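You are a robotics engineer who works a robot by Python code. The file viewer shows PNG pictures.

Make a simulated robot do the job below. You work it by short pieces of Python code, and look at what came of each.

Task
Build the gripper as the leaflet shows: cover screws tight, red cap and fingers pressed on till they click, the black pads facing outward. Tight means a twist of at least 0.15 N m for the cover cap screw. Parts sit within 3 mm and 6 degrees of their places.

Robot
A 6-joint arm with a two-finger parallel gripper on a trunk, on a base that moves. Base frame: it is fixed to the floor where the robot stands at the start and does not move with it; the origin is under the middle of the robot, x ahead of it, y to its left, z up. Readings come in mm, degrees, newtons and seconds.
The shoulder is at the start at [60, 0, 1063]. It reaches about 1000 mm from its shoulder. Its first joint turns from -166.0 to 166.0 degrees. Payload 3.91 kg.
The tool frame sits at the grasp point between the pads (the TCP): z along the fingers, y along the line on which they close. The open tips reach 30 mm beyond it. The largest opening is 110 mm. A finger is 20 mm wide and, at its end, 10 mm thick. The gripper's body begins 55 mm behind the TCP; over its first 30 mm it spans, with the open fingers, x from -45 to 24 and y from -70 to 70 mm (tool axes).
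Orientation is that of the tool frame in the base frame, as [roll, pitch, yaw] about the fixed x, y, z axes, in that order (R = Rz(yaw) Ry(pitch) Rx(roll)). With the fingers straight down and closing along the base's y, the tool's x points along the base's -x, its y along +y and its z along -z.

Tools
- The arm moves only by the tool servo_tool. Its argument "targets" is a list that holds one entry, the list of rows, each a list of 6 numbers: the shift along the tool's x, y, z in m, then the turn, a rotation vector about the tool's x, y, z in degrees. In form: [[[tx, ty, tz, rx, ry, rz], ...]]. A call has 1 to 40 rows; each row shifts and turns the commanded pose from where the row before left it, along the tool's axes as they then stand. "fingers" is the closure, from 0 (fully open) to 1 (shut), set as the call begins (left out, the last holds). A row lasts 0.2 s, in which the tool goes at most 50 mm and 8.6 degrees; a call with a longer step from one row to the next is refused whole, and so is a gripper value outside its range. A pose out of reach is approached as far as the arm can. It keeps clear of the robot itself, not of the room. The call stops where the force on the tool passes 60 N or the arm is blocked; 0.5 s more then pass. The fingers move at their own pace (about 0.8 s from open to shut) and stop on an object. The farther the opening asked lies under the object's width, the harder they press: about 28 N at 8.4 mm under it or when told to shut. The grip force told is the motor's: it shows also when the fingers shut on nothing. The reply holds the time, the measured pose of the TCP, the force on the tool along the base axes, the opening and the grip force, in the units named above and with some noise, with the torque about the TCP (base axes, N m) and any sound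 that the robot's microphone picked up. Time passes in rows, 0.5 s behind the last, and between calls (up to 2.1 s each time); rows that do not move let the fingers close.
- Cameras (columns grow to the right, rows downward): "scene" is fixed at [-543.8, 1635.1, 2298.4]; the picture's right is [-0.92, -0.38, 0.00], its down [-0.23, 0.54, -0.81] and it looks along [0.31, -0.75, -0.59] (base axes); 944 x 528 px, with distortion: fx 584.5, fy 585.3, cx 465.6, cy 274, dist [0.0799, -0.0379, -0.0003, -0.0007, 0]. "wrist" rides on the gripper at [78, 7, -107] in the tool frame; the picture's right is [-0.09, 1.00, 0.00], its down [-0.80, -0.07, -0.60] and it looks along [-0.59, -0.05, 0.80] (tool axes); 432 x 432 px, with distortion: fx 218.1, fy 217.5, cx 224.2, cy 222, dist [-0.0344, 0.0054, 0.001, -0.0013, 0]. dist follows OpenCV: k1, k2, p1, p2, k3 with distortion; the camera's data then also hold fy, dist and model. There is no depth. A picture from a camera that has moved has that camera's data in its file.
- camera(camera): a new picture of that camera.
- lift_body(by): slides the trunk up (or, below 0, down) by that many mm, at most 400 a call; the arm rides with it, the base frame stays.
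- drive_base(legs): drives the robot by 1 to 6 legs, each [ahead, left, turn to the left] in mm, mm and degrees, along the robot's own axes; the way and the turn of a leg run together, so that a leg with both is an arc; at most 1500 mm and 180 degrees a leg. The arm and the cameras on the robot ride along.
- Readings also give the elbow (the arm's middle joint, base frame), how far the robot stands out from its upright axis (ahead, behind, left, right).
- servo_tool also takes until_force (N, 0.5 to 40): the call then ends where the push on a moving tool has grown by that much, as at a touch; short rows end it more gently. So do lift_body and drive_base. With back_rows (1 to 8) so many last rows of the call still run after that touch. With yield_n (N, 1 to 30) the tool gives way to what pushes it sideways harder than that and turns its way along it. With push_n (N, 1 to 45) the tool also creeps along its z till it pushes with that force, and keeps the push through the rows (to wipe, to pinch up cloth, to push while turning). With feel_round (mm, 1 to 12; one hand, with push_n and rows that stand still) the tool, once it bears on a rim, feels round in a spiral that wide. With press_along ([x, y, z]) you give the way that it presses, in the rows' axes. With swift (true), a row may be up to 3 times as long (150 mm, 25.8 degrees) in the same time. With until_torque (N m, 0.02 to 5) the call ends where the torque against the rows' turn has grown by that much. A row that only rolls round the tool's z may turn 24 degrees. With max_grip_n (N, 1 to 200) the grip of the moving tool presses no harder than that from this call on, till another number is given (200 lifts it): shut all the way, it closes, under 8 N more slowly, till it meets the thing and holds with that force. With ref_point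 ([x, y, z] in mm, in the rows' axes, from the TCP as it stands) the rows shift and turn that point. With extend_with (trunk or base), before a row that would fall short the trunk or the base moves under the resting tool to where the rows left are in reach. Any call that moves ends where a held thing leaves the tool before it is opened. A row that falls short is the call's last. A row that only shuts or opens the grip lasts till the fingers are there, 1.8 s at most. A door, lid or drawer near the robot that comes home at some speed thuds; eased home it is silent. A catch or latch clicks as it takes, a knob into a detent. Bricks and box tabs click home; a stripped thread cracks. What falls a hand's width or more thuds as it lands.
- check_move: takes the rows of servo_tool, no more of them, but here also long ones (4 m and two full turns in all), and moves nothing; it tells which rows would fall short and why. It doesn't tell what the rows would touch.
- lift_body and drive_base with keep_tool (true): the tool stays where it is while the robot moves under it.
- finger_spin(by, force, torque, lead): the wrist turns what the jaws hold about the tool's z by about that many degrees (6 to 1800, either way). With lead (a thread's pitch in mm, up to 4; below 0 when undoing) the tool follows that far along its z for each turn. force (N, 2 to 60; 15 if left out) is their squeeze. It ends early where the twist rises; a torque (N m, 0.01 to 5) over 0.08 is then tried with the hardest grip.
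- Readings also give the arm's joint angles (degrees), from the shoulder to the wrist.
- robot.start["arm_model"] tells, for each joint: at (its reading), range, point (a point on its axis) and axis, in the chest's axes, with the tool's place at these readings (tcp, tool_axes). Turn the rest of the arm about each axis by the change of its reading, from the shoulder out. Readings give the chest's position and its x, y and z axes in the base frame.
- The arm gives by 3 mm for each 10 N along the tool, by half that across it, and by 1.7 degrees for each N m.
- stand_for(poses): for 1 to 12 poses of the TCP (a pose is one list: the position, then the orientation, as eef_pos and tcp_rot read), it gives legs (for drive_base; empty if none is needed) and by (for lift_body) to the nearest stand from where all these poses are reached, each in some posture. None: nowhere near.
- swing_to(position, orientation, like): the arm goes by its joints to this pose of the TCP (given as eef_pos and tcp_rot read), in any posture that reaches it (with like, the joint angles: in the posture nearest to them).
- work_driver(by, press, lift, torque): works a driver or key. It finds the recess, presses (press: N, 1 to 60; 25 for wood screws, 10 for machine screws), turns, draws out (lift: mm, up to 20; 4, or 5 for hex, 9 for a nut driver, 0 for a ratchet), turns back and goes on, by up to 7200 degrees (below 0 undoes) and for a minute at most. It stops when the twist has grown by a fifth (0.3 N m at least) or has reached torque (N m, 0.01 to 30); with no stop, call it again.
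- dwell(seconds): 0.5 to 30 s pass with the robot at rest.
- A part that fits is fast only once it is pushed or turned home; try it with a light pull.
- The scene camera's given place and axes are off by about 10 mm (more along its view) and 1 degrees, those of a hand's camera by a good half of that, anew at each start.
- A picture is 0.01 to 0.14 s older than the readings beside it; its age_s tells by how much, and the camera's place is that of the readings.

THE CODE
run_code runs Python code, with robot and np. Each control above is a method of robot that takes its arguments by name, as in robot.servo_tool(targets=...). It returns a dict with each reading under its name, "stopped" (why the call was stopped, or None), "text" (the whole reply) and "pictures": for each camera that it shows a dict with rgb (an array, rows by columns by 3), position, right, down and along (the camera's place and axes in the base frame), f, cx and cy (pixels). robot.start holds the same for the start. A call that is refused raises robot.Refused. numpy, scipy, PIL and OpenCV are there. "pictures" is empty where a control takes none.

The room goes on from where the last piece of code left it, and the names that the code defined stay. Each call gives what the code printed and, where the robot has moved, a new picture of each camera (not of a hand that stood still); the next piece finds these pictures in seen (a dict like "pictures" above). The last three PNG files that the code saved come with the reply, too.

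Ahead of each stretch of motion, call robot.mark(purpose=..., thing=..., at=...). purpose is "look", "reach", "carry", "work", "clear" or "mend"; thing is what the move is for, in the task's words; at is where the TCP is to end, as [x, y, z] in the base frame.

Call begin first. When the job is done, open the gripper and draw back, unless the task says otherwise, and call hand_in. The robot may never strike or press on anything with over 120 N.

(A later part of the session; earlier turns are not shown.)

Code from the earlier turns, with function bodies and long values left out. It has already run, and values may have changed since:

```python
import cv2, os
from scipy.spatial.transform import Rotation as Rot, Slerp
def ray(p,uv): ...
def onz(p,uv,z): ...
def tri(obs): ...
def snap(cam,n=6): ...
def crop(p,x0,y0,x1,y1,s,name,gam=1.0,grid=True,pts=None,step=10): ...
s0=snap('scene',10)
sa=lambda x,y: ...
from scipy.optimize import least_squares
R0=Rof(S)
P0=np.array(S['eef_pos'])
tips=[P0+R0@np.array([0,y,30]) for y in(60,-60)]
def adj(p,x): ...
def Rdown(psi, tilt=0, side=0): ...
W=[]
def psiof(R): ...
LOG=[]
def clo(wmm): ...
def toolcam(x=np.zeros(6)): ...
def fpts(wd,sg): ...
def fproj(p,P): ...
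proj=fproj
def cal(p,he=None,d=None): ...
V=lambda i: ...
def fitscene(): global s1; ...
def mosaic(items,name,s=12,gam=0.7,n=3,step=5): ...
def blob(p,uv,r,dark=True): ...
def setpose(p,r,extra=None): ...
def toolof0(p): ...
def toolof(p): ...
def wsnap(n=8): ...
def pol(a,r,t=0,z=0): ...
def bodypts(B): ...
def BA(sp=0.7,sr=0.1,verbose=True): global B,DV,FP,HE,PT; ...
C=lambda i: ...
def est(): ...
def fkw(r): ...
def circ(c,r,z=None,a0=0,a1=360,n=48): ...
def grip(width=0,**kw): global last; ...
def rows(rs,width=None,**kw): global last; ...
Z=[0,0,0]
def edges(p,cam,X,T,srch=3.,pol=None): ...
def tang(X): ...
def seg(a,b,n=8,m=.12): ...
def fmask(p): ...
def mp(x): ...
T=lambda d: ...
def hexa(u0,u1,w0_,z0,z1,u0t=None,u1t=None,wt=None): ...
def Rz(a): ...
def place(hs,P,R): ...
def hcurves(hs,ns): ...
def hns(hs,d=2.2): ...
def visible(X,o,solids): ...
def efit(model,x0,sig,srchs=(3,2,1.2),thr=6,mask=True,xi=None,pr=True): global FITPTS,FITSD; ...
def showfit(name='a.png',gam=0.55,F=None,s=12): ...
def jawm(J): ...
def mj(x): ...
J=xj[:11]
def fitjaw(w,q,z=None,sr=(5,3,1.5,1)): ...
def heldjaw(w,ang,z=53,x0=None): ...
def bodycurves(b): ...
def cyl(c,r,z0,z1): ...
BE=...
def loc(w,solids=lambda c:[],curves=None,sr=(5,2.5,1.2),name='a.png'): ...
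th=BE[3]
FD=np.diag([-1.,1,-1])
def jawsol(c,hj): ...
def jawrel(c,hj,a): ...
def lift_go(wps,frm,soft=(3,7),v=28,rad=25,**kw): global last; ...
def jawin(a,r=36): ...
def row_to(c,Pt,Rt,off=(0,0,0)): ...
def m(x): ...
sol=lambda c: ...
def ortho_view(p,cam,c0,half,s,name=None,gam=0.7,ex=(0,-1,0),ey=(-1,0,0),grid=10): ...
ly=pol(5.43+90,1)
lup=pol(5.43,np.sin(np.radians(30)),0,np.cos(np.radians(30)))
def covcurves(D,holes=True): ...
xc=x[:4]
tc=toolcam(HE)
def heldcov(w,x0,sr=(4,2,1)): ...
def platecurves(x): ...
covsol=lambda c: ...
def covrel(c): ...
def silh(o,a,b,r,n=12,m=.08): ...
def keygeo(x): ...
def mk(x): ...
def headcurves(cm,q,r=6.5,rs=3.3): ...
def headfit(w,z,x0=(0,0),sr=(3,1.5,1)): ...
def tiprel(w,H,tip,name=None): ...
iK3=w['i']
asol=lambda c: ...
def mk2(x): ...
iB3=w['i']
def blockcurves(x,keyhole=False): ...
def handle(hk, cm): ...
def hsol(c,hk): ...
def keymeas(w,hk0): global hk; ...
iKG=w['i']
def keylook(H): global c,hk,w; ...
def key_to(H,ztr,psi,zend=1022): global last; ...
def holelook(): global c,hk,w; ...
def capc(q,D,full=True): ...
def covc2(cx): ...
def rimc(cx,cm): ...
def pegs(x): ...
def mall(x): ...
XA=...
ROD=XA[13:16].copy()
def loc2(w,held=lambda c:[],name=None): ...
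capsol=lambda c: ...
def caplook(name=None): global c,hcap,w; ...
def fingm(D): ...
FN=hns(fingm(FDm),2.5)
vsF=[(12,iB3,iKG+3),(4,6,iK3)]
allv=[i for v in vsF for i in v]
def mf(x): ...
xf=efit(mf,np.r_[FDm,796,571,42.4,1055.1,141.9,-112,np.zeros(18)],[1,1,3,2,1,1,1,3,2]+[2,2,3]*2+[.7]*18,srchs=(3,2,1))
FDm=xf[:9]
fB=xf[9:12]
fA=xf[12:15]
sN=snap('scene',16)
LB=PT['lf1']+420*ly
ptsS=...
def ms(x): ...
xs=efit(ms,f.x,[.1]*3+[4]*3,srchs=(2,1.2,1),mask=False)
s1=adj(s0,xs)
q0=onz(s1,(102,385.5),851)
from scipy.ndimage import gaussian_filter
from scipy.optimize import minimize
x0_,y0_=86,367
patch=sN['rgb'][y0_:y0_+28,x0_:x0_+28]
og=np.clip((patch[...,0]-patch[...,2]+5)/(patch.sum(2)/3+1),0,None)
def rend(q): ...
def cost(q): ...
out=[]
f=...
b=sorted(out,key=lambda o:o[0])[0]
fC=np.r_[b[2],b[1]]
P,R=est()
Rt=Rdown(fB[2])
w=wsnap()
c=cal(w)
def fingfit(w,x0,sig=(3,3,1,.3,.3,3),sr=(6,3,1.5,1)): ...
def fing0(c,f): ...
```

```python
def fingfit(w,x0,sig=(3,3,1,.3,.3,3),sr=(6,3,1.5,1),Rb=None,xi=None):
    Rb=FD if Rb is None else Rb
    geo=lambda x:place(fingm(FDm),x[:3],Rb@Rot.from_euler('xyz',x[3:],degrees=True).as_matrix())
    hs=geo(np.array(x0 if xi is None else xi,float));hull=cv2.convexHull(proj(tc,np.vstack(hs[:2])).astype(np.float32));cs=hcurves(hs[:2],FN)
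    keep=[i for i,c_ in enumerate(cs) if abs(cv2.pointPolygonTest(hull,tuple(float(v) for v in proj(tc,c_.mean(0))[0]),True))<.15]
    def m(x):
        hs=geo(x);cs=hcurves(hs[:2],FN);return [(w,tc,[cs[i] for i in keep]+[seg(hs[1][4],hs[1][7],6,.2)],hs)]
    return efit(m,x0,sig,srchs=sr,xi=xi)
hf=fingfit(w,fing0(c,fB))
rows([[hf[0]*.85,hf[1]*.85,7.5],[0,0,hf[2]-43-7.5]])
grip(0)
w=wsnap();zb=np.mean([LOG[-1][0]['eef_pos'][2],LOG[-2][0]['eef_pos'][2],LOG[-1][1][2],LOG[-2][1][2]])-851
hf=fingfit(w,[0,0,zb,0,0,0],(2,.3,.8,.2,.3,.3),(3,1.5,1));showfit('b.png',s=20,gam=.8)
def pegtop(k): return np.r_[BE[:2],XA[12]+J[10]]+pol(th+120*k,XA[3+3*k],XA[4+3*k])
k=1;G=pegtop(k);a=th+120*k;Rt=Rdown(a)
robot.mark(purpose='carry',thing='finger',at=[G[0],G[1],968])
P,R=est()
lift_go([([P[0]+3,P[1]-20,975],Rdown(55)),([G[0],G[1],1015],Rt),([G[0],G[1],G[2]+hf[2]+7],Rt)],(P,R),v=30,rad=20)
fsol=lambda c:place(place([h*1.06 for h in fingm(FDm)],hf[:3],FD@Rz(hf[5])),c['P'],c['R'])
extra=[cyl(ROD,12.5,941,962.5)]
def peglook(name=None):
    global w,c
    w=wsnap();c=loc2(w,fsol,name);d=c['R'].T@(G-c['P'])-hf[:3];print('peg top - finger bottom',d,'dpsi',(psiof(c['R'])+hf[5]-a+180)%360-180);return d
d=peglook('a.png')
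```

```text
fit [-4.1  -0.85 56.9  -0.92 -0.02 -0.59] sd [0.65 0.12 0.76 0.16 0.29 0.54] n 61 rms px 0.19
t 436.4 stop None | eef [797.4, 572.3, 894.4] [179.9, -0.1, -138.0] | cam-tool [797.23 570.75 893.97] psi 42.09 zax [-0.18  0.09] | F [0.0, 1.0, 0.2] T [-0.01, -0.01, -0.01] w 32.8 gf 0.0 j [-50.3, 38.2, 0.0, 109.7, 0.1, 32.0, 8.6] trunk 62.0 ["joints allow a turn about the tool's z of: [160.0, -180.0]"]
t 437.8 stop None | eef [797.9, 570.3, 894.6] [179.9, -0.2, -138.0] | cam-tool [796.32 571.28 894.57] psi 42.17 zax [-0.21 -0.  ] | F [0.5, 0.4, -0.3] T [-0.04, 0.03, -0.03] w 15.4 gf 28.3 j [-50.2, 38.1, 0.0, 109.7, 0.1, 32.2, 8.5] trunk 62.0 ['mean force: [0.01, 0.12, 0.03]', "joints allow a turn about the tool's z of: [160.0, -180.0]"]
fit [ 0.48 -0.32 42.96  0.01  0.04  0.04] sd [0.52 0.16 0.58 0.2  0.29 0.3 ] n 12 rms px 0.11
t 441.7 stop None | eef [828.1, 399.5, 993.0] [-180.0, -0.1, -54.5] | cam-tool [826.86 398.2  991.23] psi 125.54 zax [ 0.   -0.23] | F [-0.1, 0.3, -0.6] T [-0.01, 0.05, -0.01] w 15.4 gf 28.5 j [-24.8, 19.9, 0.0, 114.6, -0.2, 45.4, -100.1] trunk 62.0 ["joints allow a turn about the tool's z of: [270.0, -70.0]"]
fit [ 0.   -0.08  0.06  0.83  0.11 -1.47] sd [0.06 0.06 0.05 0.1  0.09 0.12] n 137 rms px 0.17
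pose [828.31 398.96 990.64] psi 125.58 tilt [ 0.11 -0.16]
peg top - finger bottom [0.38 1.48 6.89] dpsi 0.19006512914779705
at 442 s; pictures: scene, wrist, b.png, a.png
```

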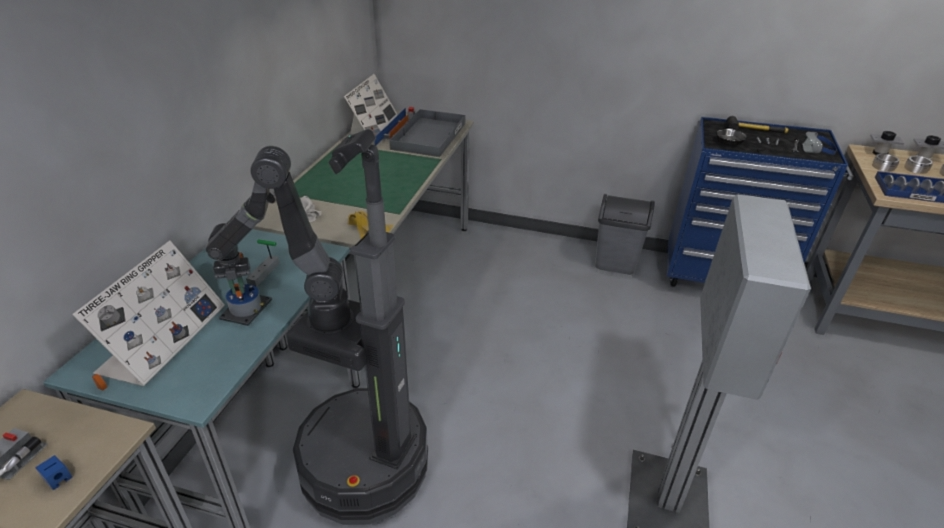

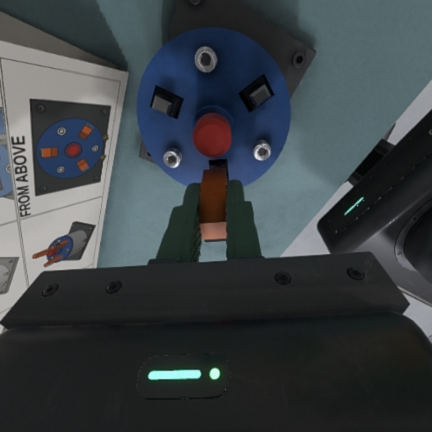

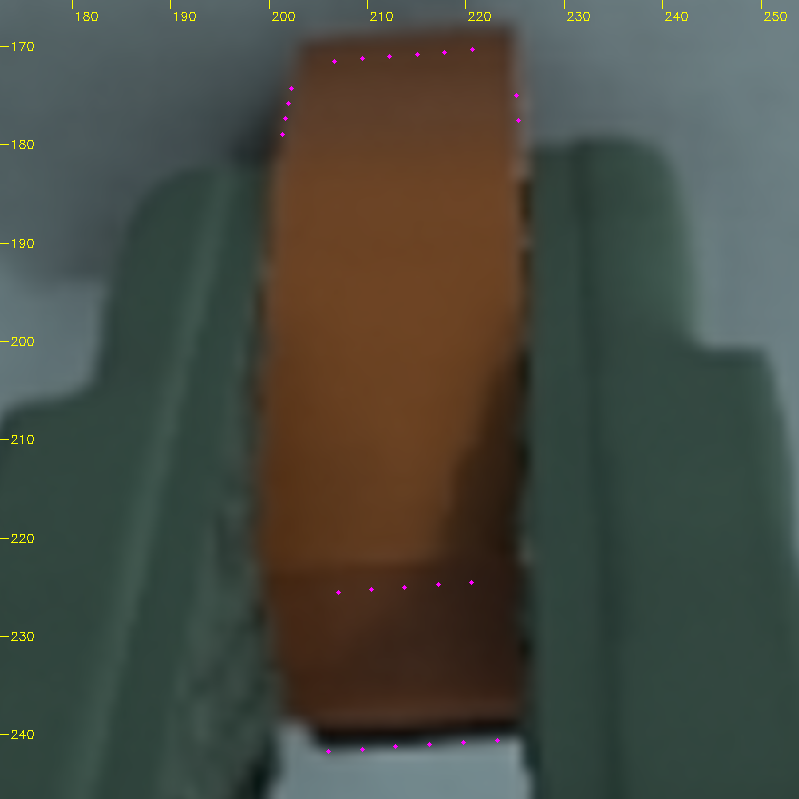

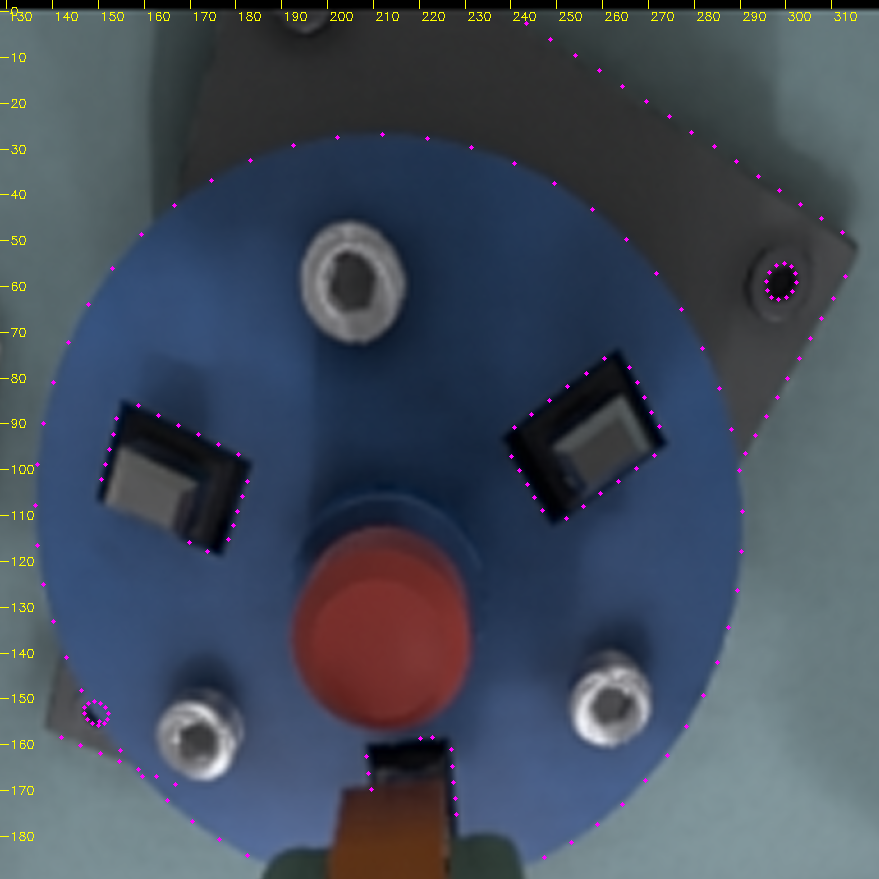

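```python
def orange(w):
    q=dict(w);r_=w['rgb'];q['rgb']=r_*np.array([1.2,.6,1.]);return q
def fingfit(w,x0,sig=(3,3,1,.3,.3,3),sr=(6,3,1.5,1),Rb=None):
    Rb=FD if Rb is None else Rb;x0=np.array(x0,float);sig=np.array(sig,float);x=x0.copy()
    global FITPTS
    geo=lambda x:place(fingm(FDm),x[:3],Rb@Rot.from_euler('xyz',x[3:],degrees=True).as_matrix())
    fm=fmask(w)
    for it,s_ in enumerate(sr):
        hs=geo(x);hull=cv2.convexHull(proj(tc,np.vstack(hs[:2])).astype(np.float32));cs=hcurves(hs[:2],FN);cen=hull[:,0].mean(0)
        keep=[i for i,c_ in enumerate(cs) if abs(cv2.pointPolygonTest(hull,tuple(float(v) for v in proj(tc,c_.mean(0))[0]),True))<.15]
        X=np.vstack([cs[i] for i in keep]);T_=np.vstack([tang(cs[i]) for i in keep])
        e,n,st=edges(w,tc,X,T_,s_)
        if it<len(sr)-1:
            T_=T_*np.sign(((cen-proj(tc,X))*n).sum(1))[:,None];e,n,st=edges(w,tc,X,T_,s_,pol=[1,0,-1])
        ij=np.clip(np.round(e).astype(int),0,431);v=visible(X,tc['position'],hs)&(fm[ij[:,1],ij[:,0]]==0);ok=v&(st>5)
        def rs(x):
            cs=hcurves(geo(x)[:2],FN);o=((proj(tc,np.vstack([cs[i] for i in keep]))-e)*n).sum(1)[ok]/.4
            return np.r_[np.sign(o)*np.sqrt(np.log1p(o*o)) if it else o,(x-x0)/sig]
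        f=least_squares(rs,x,x_scale=sig,max_nfev=15);x=f.x
    cs=hcurves(geo(x)[:2],FN);FITPTS=[(w,proj(tc,np.vstack([cs[i] for i in keep]))[v])]
    print('finger',x,'sd',np.sqrt(np.diag(np.linalg.inv(f.jac.T@f.jac))),ok.sum());return x
h1=fingfit(W[-2],[1.5,0,zb,0,0,0],(2,.3,.6,.2,.3,.3),(3,1.5,1));F1=FITPTS
h2=fingfit(W[-1],[1.5,0,zb,0,0,0],(2,.3,.6,.2,.3,.3),(3,1.5,1));showfit(F=F1+FITPTS,s=17,gam=.8)
hf=(h1+h2)/2;d=c['R'].T@(G-c['P'])-hf[:3];print(d)
```

```text
finger [ 2.09  0.1  43.57 -0.02  0.   -0.02] sd [0.27 0.15 0.58 0.2  0.3  0.29] 13
finger [ 2.3   0.29 43.15 -0.02  0.16 -0.03] sd [0.24 0.12 0.41 0.2  0.26 0.29] 18
[-1.34  0.97  6.49]
at 442 s; pictures: a.png
```

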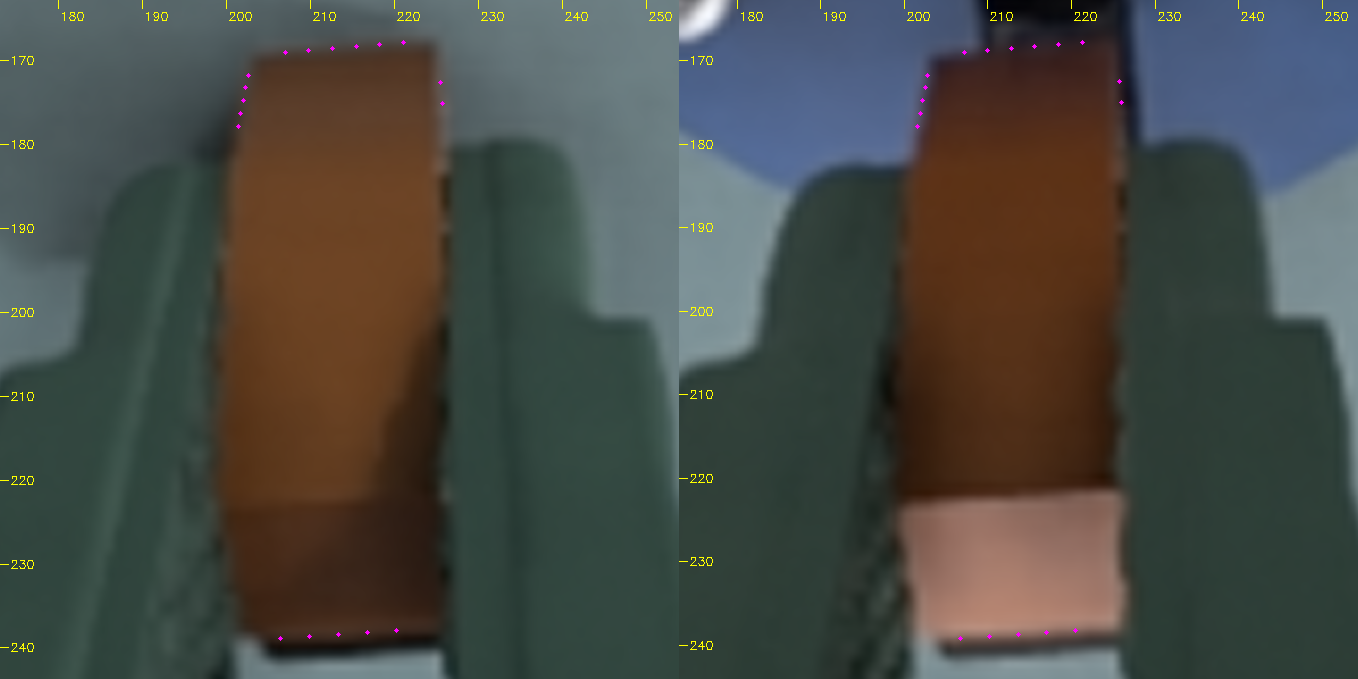

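```python
hf[1]=0.1
rows([[d[0]*.9,d[1]*.9,d[2]-1.8]])
d=peglook()
rows([[d[0]*.7,d[1]*.7,0.8]]+[[0,0,1.5]]*12,until_force=5)
d=peglook();h=fingfit(w,hf,(1,.3,1,.2,1,.3),(3,1.5,1));showfit(s=17,gam=.8)
```

```text
t 442.2 stop None | eef [827.8, 398.9, 987.4] [-180.0, -0.1, -54.6] | cam-tool [827.45 398.02 987.75] psi 125.52 zax [ 0.09 -0.07] | F [0.6, -0.6, 0.1] T [-0.03, 0.0, 0.0] w 15.4 gf 28.2 j [-24.8, 20.3, 0.0, 114.8, -0.2, 44.7, -100.1] trunk 62.0 ["joints allow a turn about the tool's z of: [270.0, -70.0]"]
fit [-0.03 -0.09  0.06  0.49  0.59 -0.46] sd [0.06 0.06 0.05 0.09 0.09 0.12] n 128 rms px 0.17
pose [828.11 399.05 987.12] psi 125.52 tilt [ 0.16 -0.11]
peg top - finger bottom [-1.13  1.01  2.98] dpsi 0.06315457697965599
t 445.1 stop stopped in row 12: the force on the tool changed by as much as was asked; the commanded pose now lies on the row's line, as far along as the tool got | eef [826.0, 398.2, 972.9] [-180.0, -0.1, -54.6] | cam-tool [825.24 396.85 971.62] psi 125.60 zax [ 0.14 -0.08] | F [-0.3, -1.4, 1.3] T [-0.02, 0.03, 0.03] w 15.4 gf 27.9 j [-24.8, 22.4, 0.0, 115.9, -0.2, 41.6, -100.1] trunk 62.0 ["joints allow a turn about the tool's z of: [270.0, -70.0]", 'heard: snap', "stopped in row 12: the force on the tool changed by as much as was asked; the commanded pose now lies on the row's line, as far along as the tool got"]
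fit [-0.04 -0.08  0.03  1.2   0.72 -0.5 ] sd [0.06 0.06 0.06 0.08 0.08 0.11] n 114 rms px 0.18
pose [826.82 398.25 971.76] psi 125.53 tilt [ 0.18 -0.12]
peg top - finger bottom [ -0.99  -0.52 -12.38] dpsi 0.07497292669086164
finger [ 2.    0.07 43.49 -0.03  0.25 -0.04] sd [0.41 0.17 0.74 0.2  0.65 0.3 ] 13
at 445 s; pictures: scene, wrist, a.png
```

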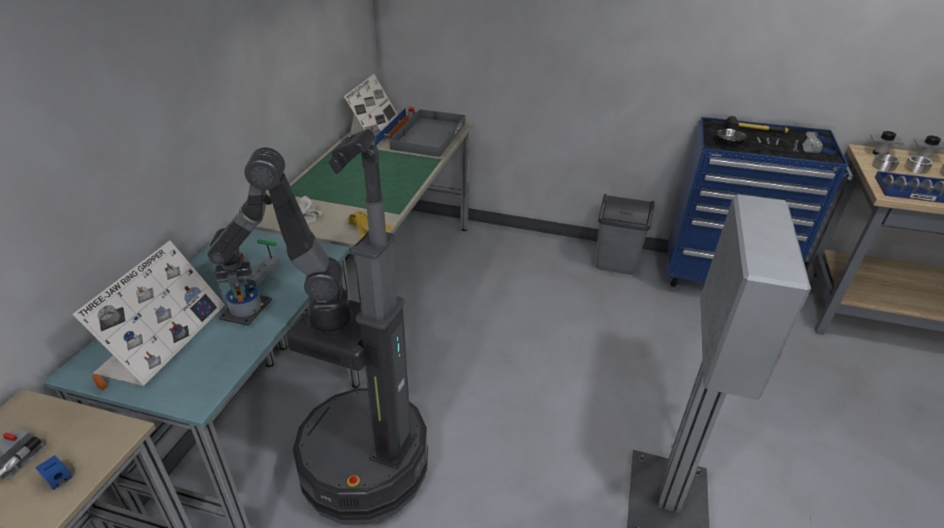

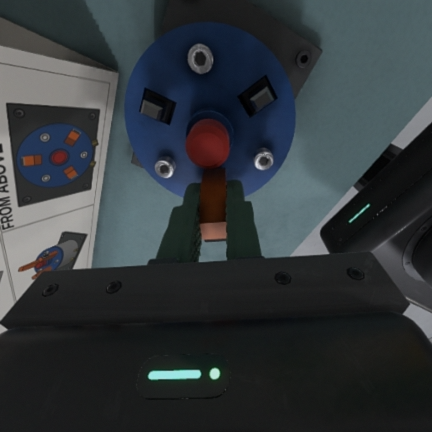

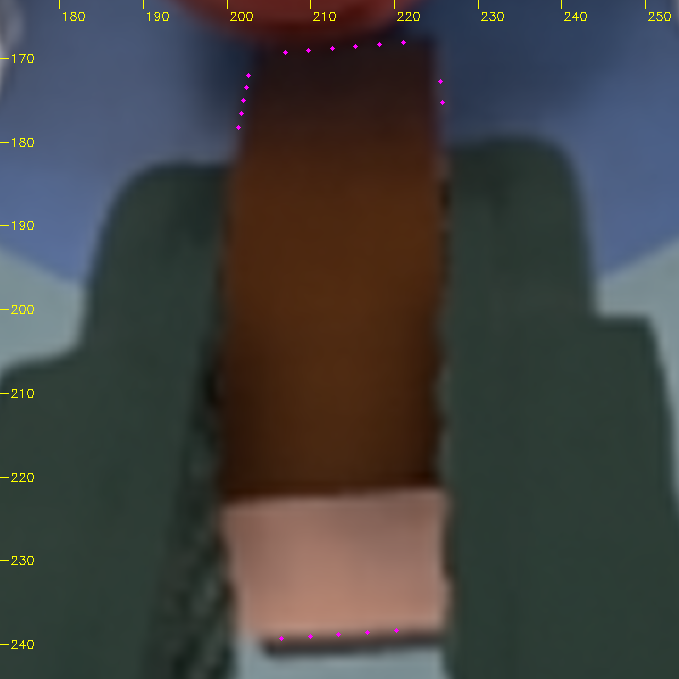

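```python
robot.mark(purpose='work',thing='finger',at=[G[0],G[1],969])
rows([[-0.2,-0.2,0.8]]+[[0,0,1.3]]*10,until_force=22)
d=peglook();h=fingfit(w,hf,(.5,.3,2,.2,.5,.3),(3,1.5,1));showfit(s=17,gam=.8);print('bottom z',c['P'][2]-h[2])
```

```text
t 447.4 stop stopped in row 9: the force on the tool changed by as much as was asked; the commanded pose now lies on the row's line, as far along as the tool got | eef [826.3, 398.5, 972.9] [-180.0, -0.1, -54.6] | cam-tool [825.51 397.09 971.55] psi 125.60 zax [ 0.12 -0.06] | F [-0.4, -0.6, 2.5] T [-0.02, 0.0, -0.03] w 15.4 gf 28.0 j [-24.8, 22.4, 0.0, 115.8, -0.1, 41.7, -100.1] trunk 62.0 ["joints allow a turn about the tool's z of: [270.0, -70.0]", "stopped in row 9: the force on the tool changed by as much as was asked; the commanded pose now lies on the row's line, as far along as the tool got"]
fit [-0.06 -0.08  0.03  1.1   0.75 -0.48] sd [0.05 0.06 0.05 0.08 0.08 0.11] n 117 rms px 0.19
pose [827.01 398.54 971.74] psi 125.53 tilt [ 0.17 -0.13]
peg top - finger bottom [ -0.87  -0.2  -12.4 ] dpsi 0.07057380276702929
finger [ 2.15  0.12 43.3  -0.04  0.24 -0.04] sd [0.33 0.15 0.62 0.2  0.45 0.3 ] 14
bottom z 928.4451520288513
at 447 s; pictures: scene, wrist, a.png
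```

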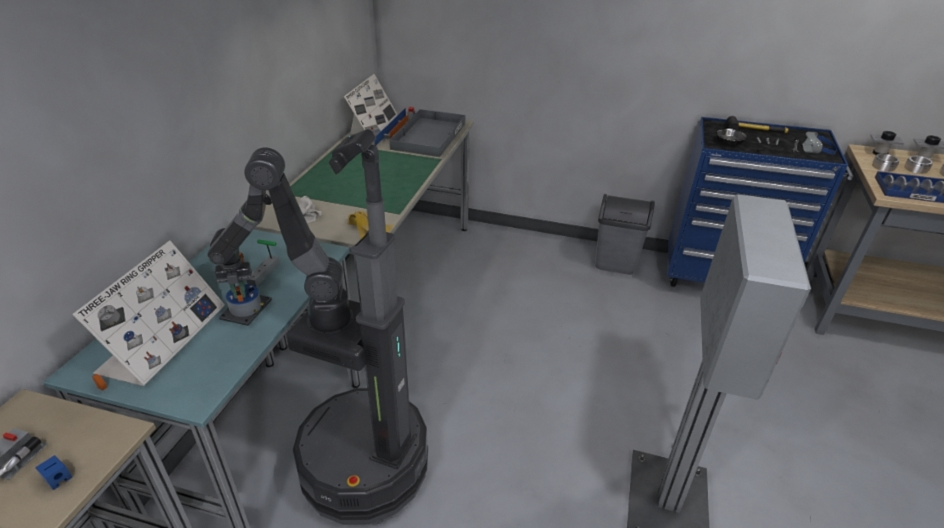

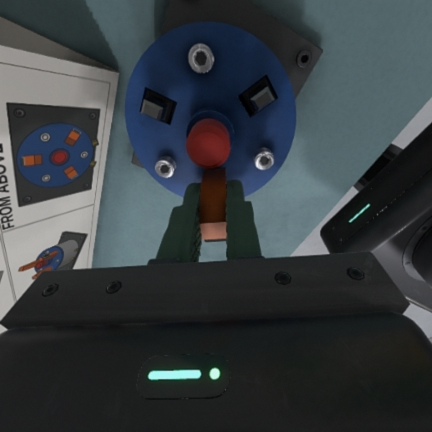

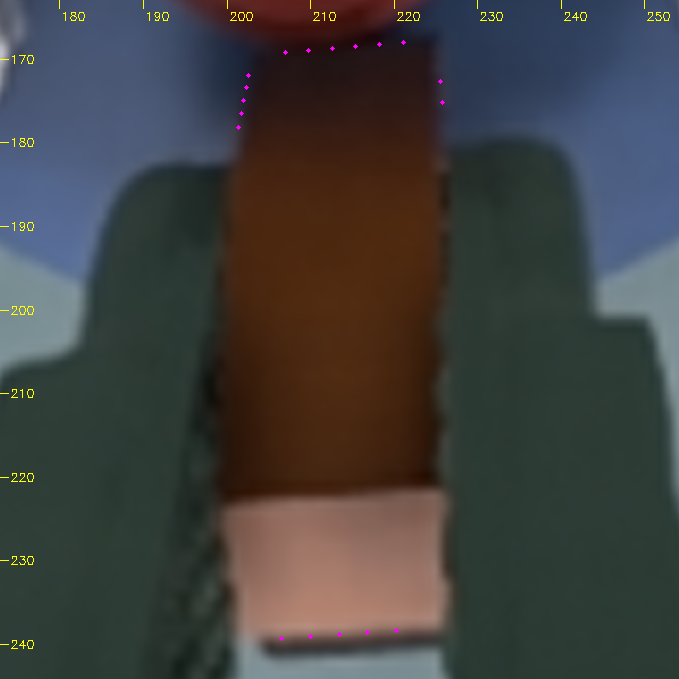

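```python
rows([[0,0,-1.7],[0,0,-1.6],Z,Z,Z])
d=peglook()
```

```text
t 448.5 stop None | eef [826.1, 398.6, 973.4] [179.9, -0.1, -54.6] | cam-tool [825.34 397.25 972.01] psi 125.56 zax [ 0.06 -0.04] | F [-0.2, -1.0, -5.2] T [0.04, 0.05, 0.02] w 15.4 gf 28.1 j [-24.8, 22.3, 0.0, 115.8, -0.1, 41.8, -100.1] trunk 62.0 ['mean force: [-0.49, -0.49, -5.77]', "joints allow a turn about the tool's z of: [270.0, -70.0]"]
fit [-0.03 -0.08  0.02  1.19  0.76 -0.5 ] sd [0.05 0.06 0.05 0.08 0.08 0.11] n 115 rms px 0.18
pose [826.92 398.69 972.21] psi 125.50 tilt [ 0.09 -0.12]
peg top - finger bottom [ -0.67  -0.22 -11.94] dpsi 0.04839258163053728
at 449 s; pictures: scene, wrist
```

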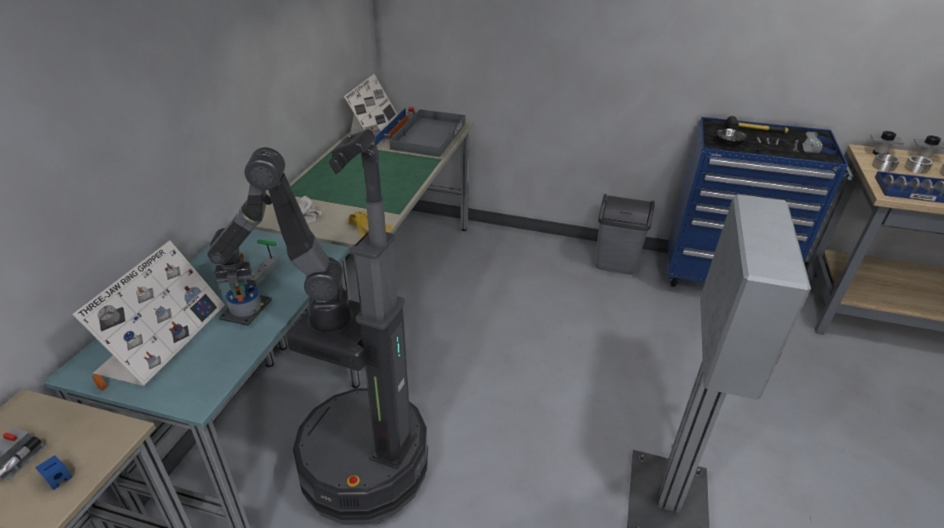

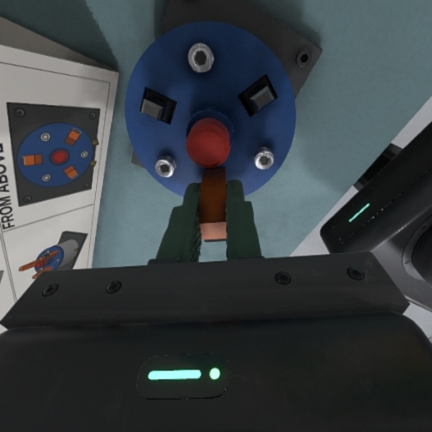

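```python
robot.mark(purpose='clear',thing='finger',at=[G[0],G[1],1020])
rows([[0,0,1.8],Z,Z],width=32)
P,R=est();Rt=Rdown(fA[2]+180)
robot.mark(purpose='reach',thing='finger',at=[fA[0],fA[1],893])
lift_go([([P[0],P[1],1026],Rdown(a)),([fA[0],fA[1],990],Rt),([fA[0],fA[1],908],Rt)],(P,R),soft=(10,),v=34,rad=12)
w=wsnap();c=cal(w)
hf=fingfit(w,fing0(c,fA),(3,3,.7,.1,.1,1));showfit(s=20,gam=.8)
```

```text
t 449.4 stop None | eef [827.8, 398.7, 972.8] [179.9, -0.1, -54.6] | cam-tool [828.3  397.87 972.01] psi 125.48 zax [-0.01 -0.17] | F [-1.2, -0.3, -0.5] T [0.0, -0.01, -0.03] w 32.4 gf 0.0 j [-24.6, 22.5, 0.0, 115.6, -0.1, 41.9, -100.3] trunk 62.0 ['mean force: [-0.35, -0.18, -0.23]', "joints allow a turn about the tool's z of: [270.0, -70.0]"]
t 453.5 stop None | eef [1052.9, 144.2, 906.7] [-180.0, -0.2, -111.6] | cam-tool [1053.39  143.82  907.6 ] psi 68.54 zax [-0.14 -0.01] | F [0.5, 0.8, 0.2] T [-0.01, -0.03, -0.01] w 32.4 gf 0.0 j [11.8, 52.0, 0.0, 74.6, -0.1, 53.4, -79.7] trunk 62.0 ["joints allow a turn about the tool's z of: [250.0, -90.0]"]
finger [  2.07  -3.17  56.14   0.01   0.11 180.21] sd [0.25 0.1  0.46 0.09 0.09 0.46] 52
at 454 s; pictures: scene, wrist, a.png
```

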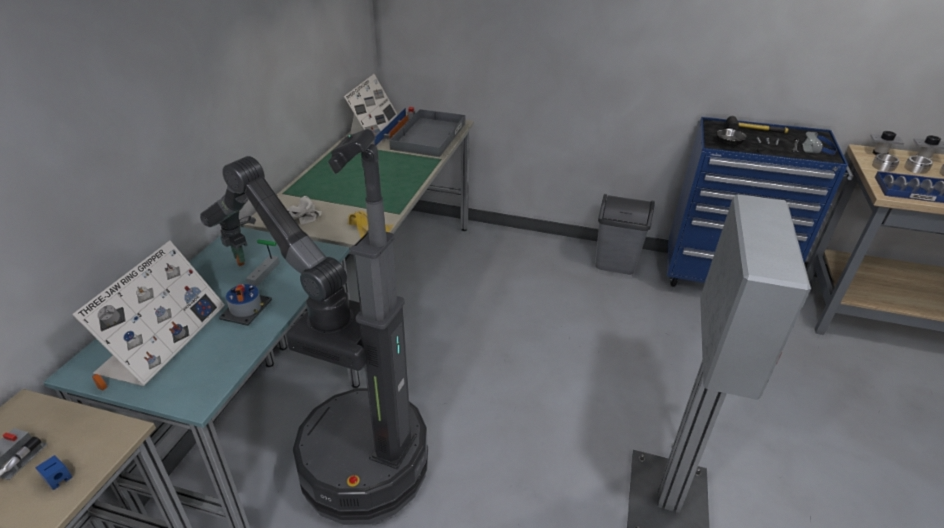

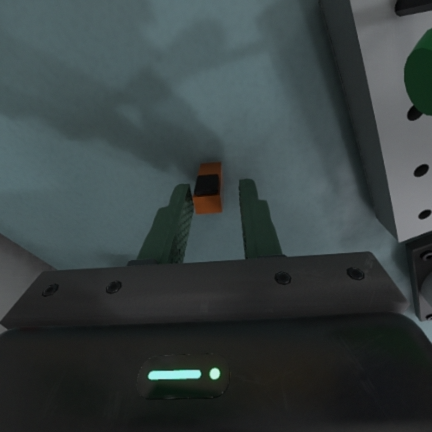

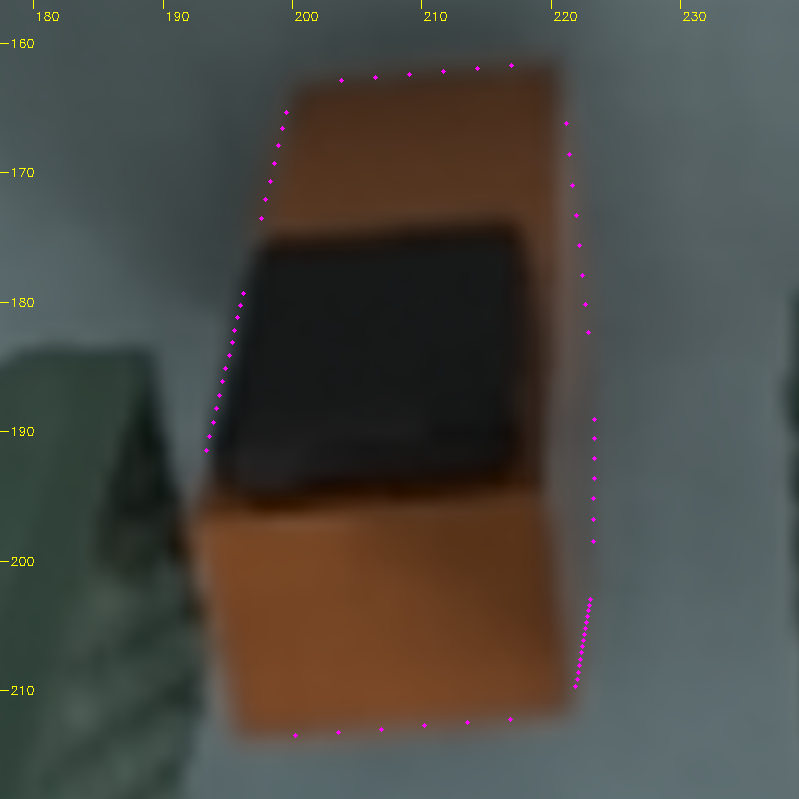

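```python
rows([[hf[0]*.85,hf[1]*.85,6.5],[0,0,hf[2]-43-6.5]])
grip(0)
w=wsnap();zb=np.mean([LOG[-1][0]['eef_pos'][2],LOG[-2][0]['eef_pos'][2],LOG[-1][1][2],LOG[-2][1][2]])-851
h1=fingfit(w,[0,0,zb,0,0,180],(2,.3,.6,.2,.3,.3),(4,2,1));F1=FITPTS;hf=h1
extra+=place([h*1.04 for h in fingm(FDm)],np.r_[BE[:2],927.5]+pol(th+120,36),Rz(th+120))
k=2;G=pegtop(k);a=th+120*k;Rt=Rdown(a-180)
robot.mark(purpose='carry',thing='finger',at=[G[0],G[1],971])
P,R=est()
lift_go([([P[0]-8,P[1]+12,985],Rdown(68)),([G[0],G[1],1012],Rt),([G[0],G[1],G[2]+hf[2]+6],Rt)],(P,R),v=30,rad=20)
d=peglook('a.png')
h2=fingfit(w,hf,(2,.3,.6,.2,.3,.3),(3,2,1));showfit('b.png',F=F1+FITPTS,s=15,gam=.8);hf=(h1+h2)/2;d=c['R'].T@(G-c['P'])-hf[:3];print(d)
```

```text
t 454.4 stop None | eef [1054.3, 142.3, 894.2] [-180.0, -0.2, -111.6] | cam-tool [1054.72  141.34  892.76] psi 68.54 zax [-0.07  0.  ] | F [-0.5, -0.4, 0.1] T [0.02, 0.01, 0.0] w 32.4 gf 0.1 j [12.0, 53.3, 0.0, 74.5, -0.1, 52.2, -79.9] trunk 62.0 ["joints allow a turn about the tool's z of: [250.0, -90.0]"]
t 455.1 stop None | eef [1054.6, 142.7, 894.4] [-180.0, -0.1, -111.6] | cam-tool [1053.84  142.81  893.71] psi 68.46 zax [-0.27  0.06] | F [-0.6, -0.5, 0.5] T [0.02, 0.0, 0.0] w 15.4 gf 28.2 j [11.9, 53.3, 0.0, 74.3, -0.1, 52.3, -79.9] trunk 62.0 ['mean force: [-0.23, 0.13, 0.01]', "joints allow a turn about the tool's z of: [250.0, -90.0]"]
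finger [  1.49   0.05  43.12   0.01   0.13 180.  ] sd [0.26 0.15 0.48 0.2  0.23 0.29] 17
t 458.7 stop None | eef [832.2, 331.5, 990.3] [-180.0, 0.1, -114.7] | cam-tool [833.12 330.91 990.03] psi 65.30 zax [0.04 0.09] | F [0.2, -0.2, -0.8] T [0.04, -0.01, 0.0] w 15.3 gf 28.1 j [-13.0, 19.5, 0.0, 115.2, 0.1, 45.1, -51.9] trunk 62.0 ["joints allow a turn about the tool's z of: [220.0, -120.0]"]
fit [-0.04 -0.05 -0.04  0.8   0.24 -0.36] sd [0.06 0.06 0.05 0.12 0.13 0.21] n 117 rms px 0.20
pose [833.46 331.45 989.81] psi 65.26 tilt [0.09 0.05]
peg top - finger bottom [-3.41  1.24  5.9 ] dpsi -0.16845968341223738
finger [  1.6    0.1   43.04   0.02   0.03 179.98] sd [0.25 0.13 0.47 0.2  0.23 0.29] 17
[-3.46  1.21  5.94]
at 459 s; pictures: scene, wrist, a.png, b.png
```

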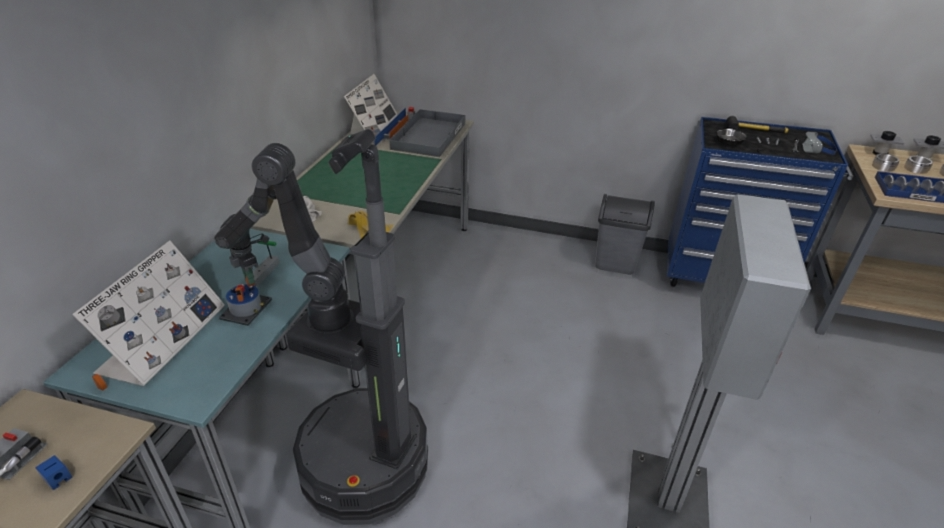

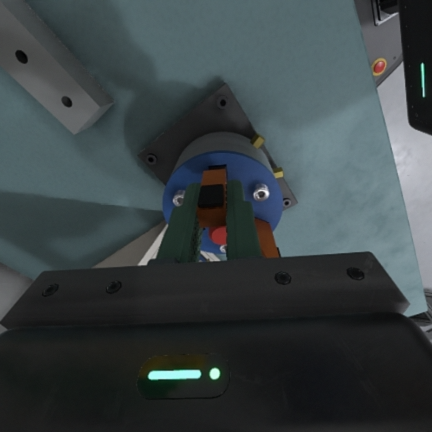

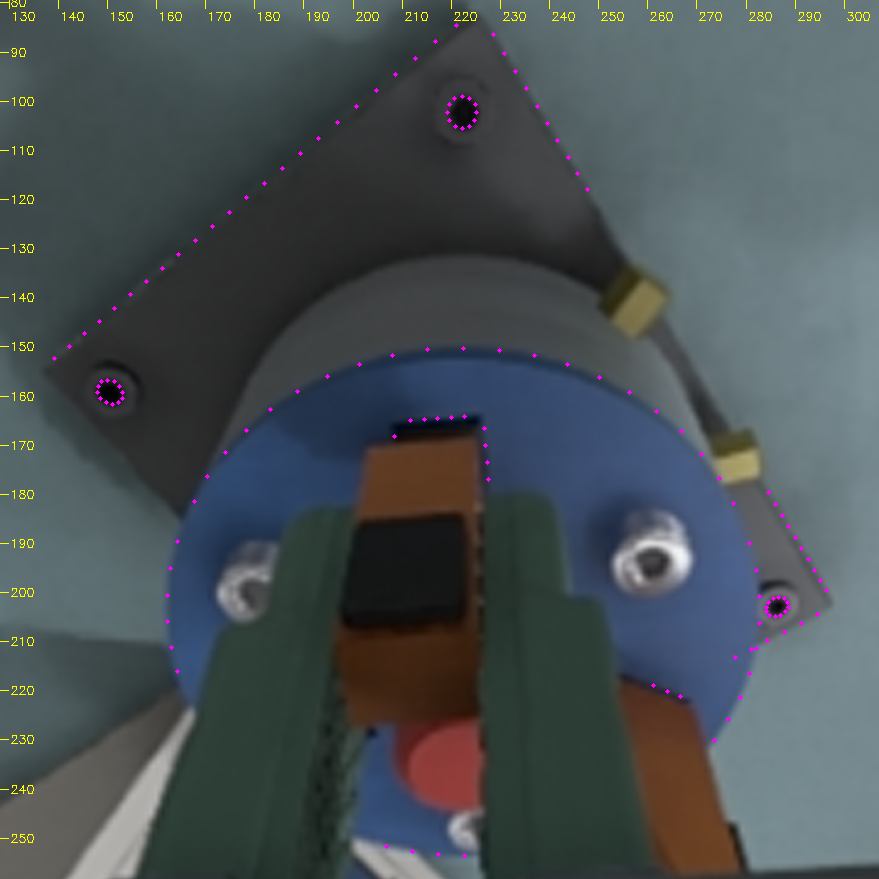

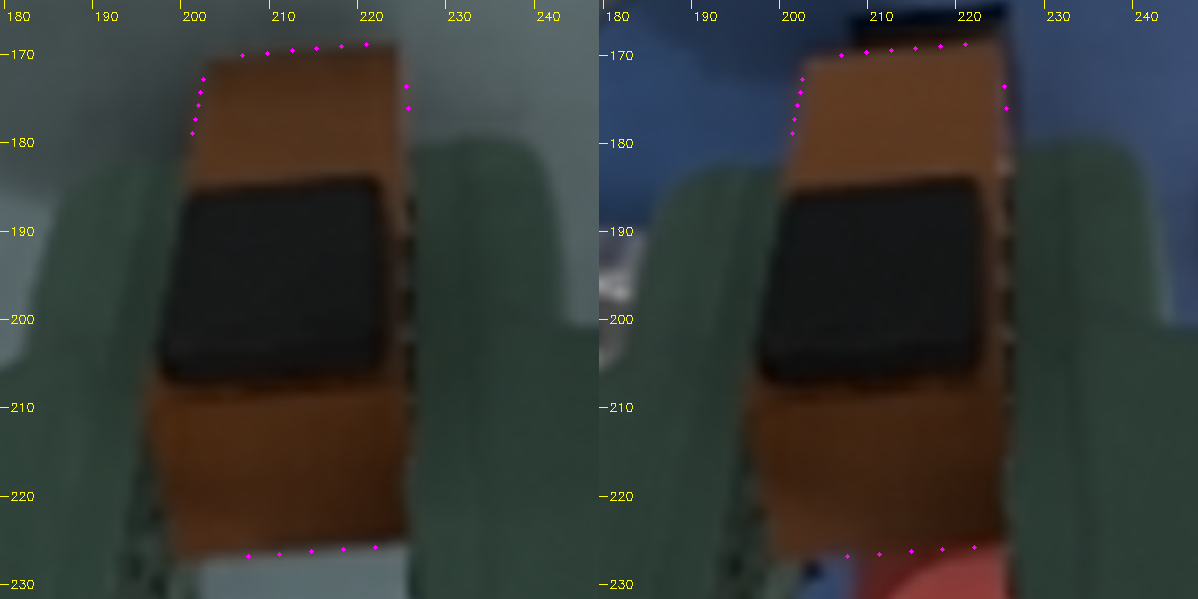

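```python
G=G-pol(a,0.4);d=c['R'].T@(G-c['P'])-hf[:3]
rows([[d[0]*.9,d[1]*.9,d[2]-1.8]])
d=peglook()
robot.mark(purpose='work',thing='finger',at=[G[0],G[1],971])
rows([[d[0]*.7,d[1]*.7,0.8]]+[[0,0,1.5]]*12,until_force=6)
d=peglook();h=fingfit(w,hf,(1,.3,1,.2,1,.3),(3,1.5,1));showfit(s=17,gam=.8)
```

```text
t 460.0 stop None | eef [833.9, 335.0, 986.5] [-180.0, 0.2, -114.7] | cam-tool [834.69 335.03 986.37] psi 65.38 zax [0.07 0.02] | F [-0.8, 0.0, -0.7] T [0.02, 0.03, 0.03] w 15.3 gf 28.2 j [-13.5, 20.2, 0.0, 115.1, 0.1, 44.4, -51.4] trunk 62.0 ["joints allow a turn about the tool's z of: [220.0, -120.0]"]
fit [-0.06 -0.05 -0.05  0.88  0.13 -0.08] sd [0.06 0.06 0.05 0.12 0.12 0.2 ] n 114 rms px 0.19
pose [835.18 335.15 986.36] psi 65.28 tilt [0.12 0.04]
peg top - finger bottom [0.22 1.25 2.49] dpsi -0.15479362471779723
t 463.1 stop stopped in row 13: the force on the tool changed by as much as was asked; the commanded pose now lies on the row's line, as far along as the tool got | eef [833.9, 337.1, 972.4] [179.9, 0.1, -114.7] | cam-tool [835.02 335.88 971.54] psi 65.38 zax [-0.08 -0.01] | F [-0.2, -0.2, 1.3] T [-0.02, 0.04, 0.02] w 15.3 gf 27.9 j [-13.8, 22.4, 0.0, 115.9, 0.1, 41.6, -51.1] trunk 62.0 ["joints allow a turn about the tool's z of: [220.0, -120.0]", 'heard: snap', "stopped in row 13: the force on the tool changed by as much as was asked; the commanded pose now lies on the row's line, as far along as the tool got"]
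fit [-0.07 -0.05 -0.04  0.97  0.4  -0.49] sd [0.06 0.06 0.05 0.11 0.11 0.19] n 110 rms px 0.20
pose [835.43 336.89 971.48] psi 65.30 tilt [-0.01 -0.  ]
peg top - finger bottom [  1.83   0.67 -12.38] dpsi -0.13958115112973246
finger [  1.71   0.1   43.06   0.02  -0.14 180.  ] sd [0.33 0.15 0.78 0.2  0.42 0.29] 16
at 463 s; pictures: scene, wrist, a.png
```

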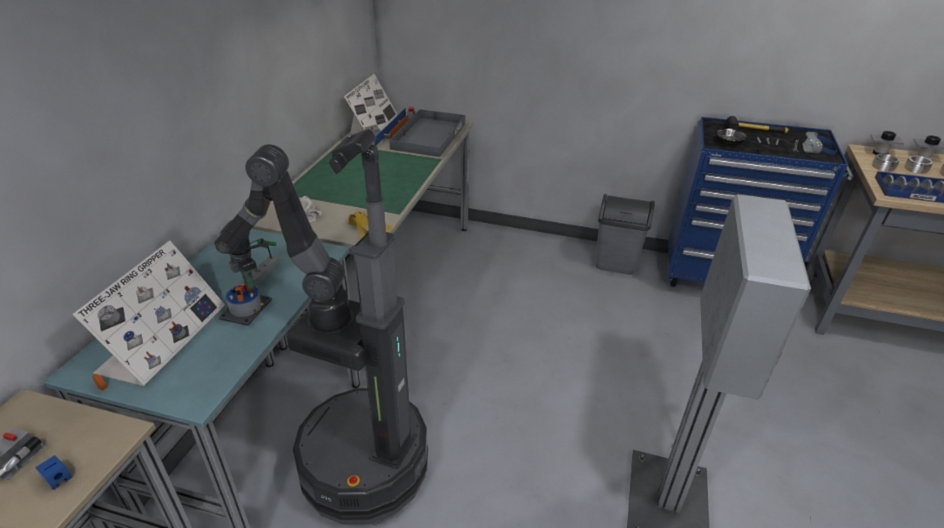

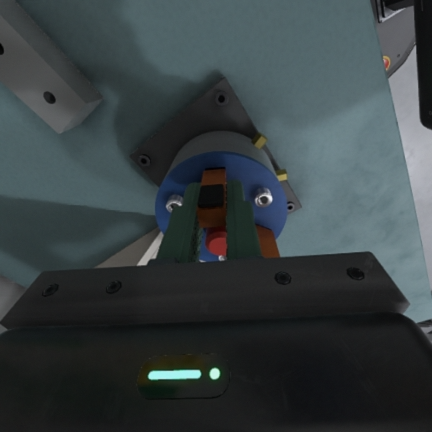

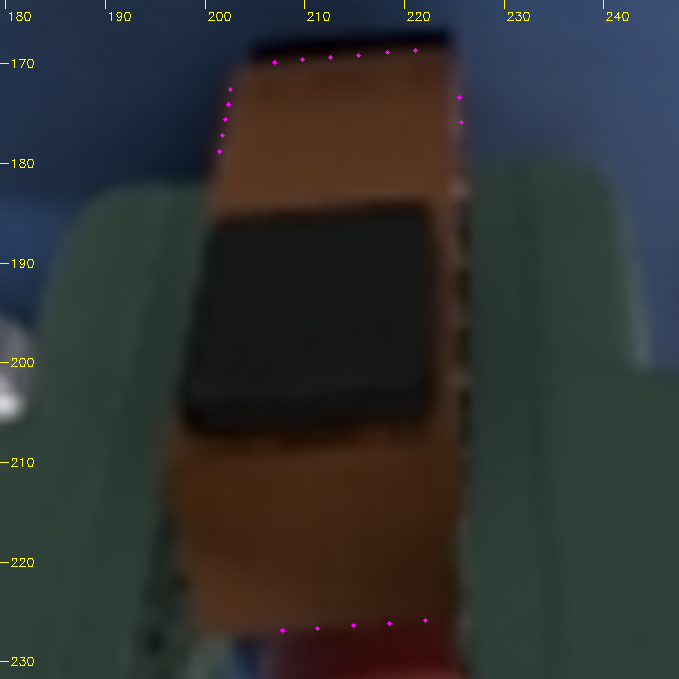

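```python
rows([[0.6,0,-1.5],[0,0,-1.4],Z,Z,Z])
d=peglook()
sN=snap('scene',12);sN.update({k_:s1[k_] for k_ in('position','right','down','along')})
def boxp(x0,x1,y0,y1,z0,z1): return np.array([[x,y,z] for x in(x0,x1) for y in(y0,y1) for z in(z0,z1)],float)
def boxe(b): return np.vstack([seg(b[i],b[j],10,0) for i in range(8) for j in range(i) if (b[i]!=b[j]).sum()==1])
gp=np.vstack([boxe(boxp(-45,24,-70,70,-85,-55)),circ([0,0,-135],45,n=24),circ([0,0,-205],45,n=24),circ([0,0,-250],45,n=24)])
crop(sN,205,140,345,320,7,'a.png',0.55,pts=proj(sN,gp@c['R'].T+c['P']))
crop(s0,275,170,345,275,11,'b.png',0.55,pts=proj(s1,gp@R0.T+P0))
for uv in[(372,253),(416,300),(400,313),(431,335),(40,266),(0,322)]:
    o_,d_=ray(tc,uv);print(uv,o_+d_*(24-o_[0])/d_[0])
```

```text
t 464.1 stop None | eef [833.9, 337.1, 972.9] [179.9, 0.1, -114.8] | cam-tool [835.07 335.89 971.97] psi 65.35 zax [-0.07  0.01] | F [0.8, 0.6, -6.7] T [0.01, 0.03, -0.04] w 15.3 gf 28.4 j [-13.8, 22.2, 0.0, 116.0, 0.1, 41.7, -51.1] trunk 62.0 ['mean force: [0.63, 0.11, -5.05]', "joints allow a turn about the tool's z of: [220.0, -120.0]"]
fit [-0.06 -0.05 -0.01  0.95  0.37 -0.43] sd [0.06 0.06 0.05 0.11 0.11 0.18] n 111 rms px 0.21
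pose [835.43 336.86 972.  ] psi 65.26 tilt [-0.    0.01]
peg top - finger bottom [  1.82   0.68 -11.87] dpsi -0.17425082645556245
(372, 253) [ 24.    54.03 -57.7 ]
(416, 300) [ 24.    56.19 -74.28]
(400, 313) [ 24.    50.31 -77.35]
(431, 335) [ 24.    53.69 -82.78]
(40, 266) [ 24.   -55.79 -54.34]
(0, 322) [ 24.   -53.06 -74.82]
at 464 s; pictures: scene, wrist, a.png, b.png
```

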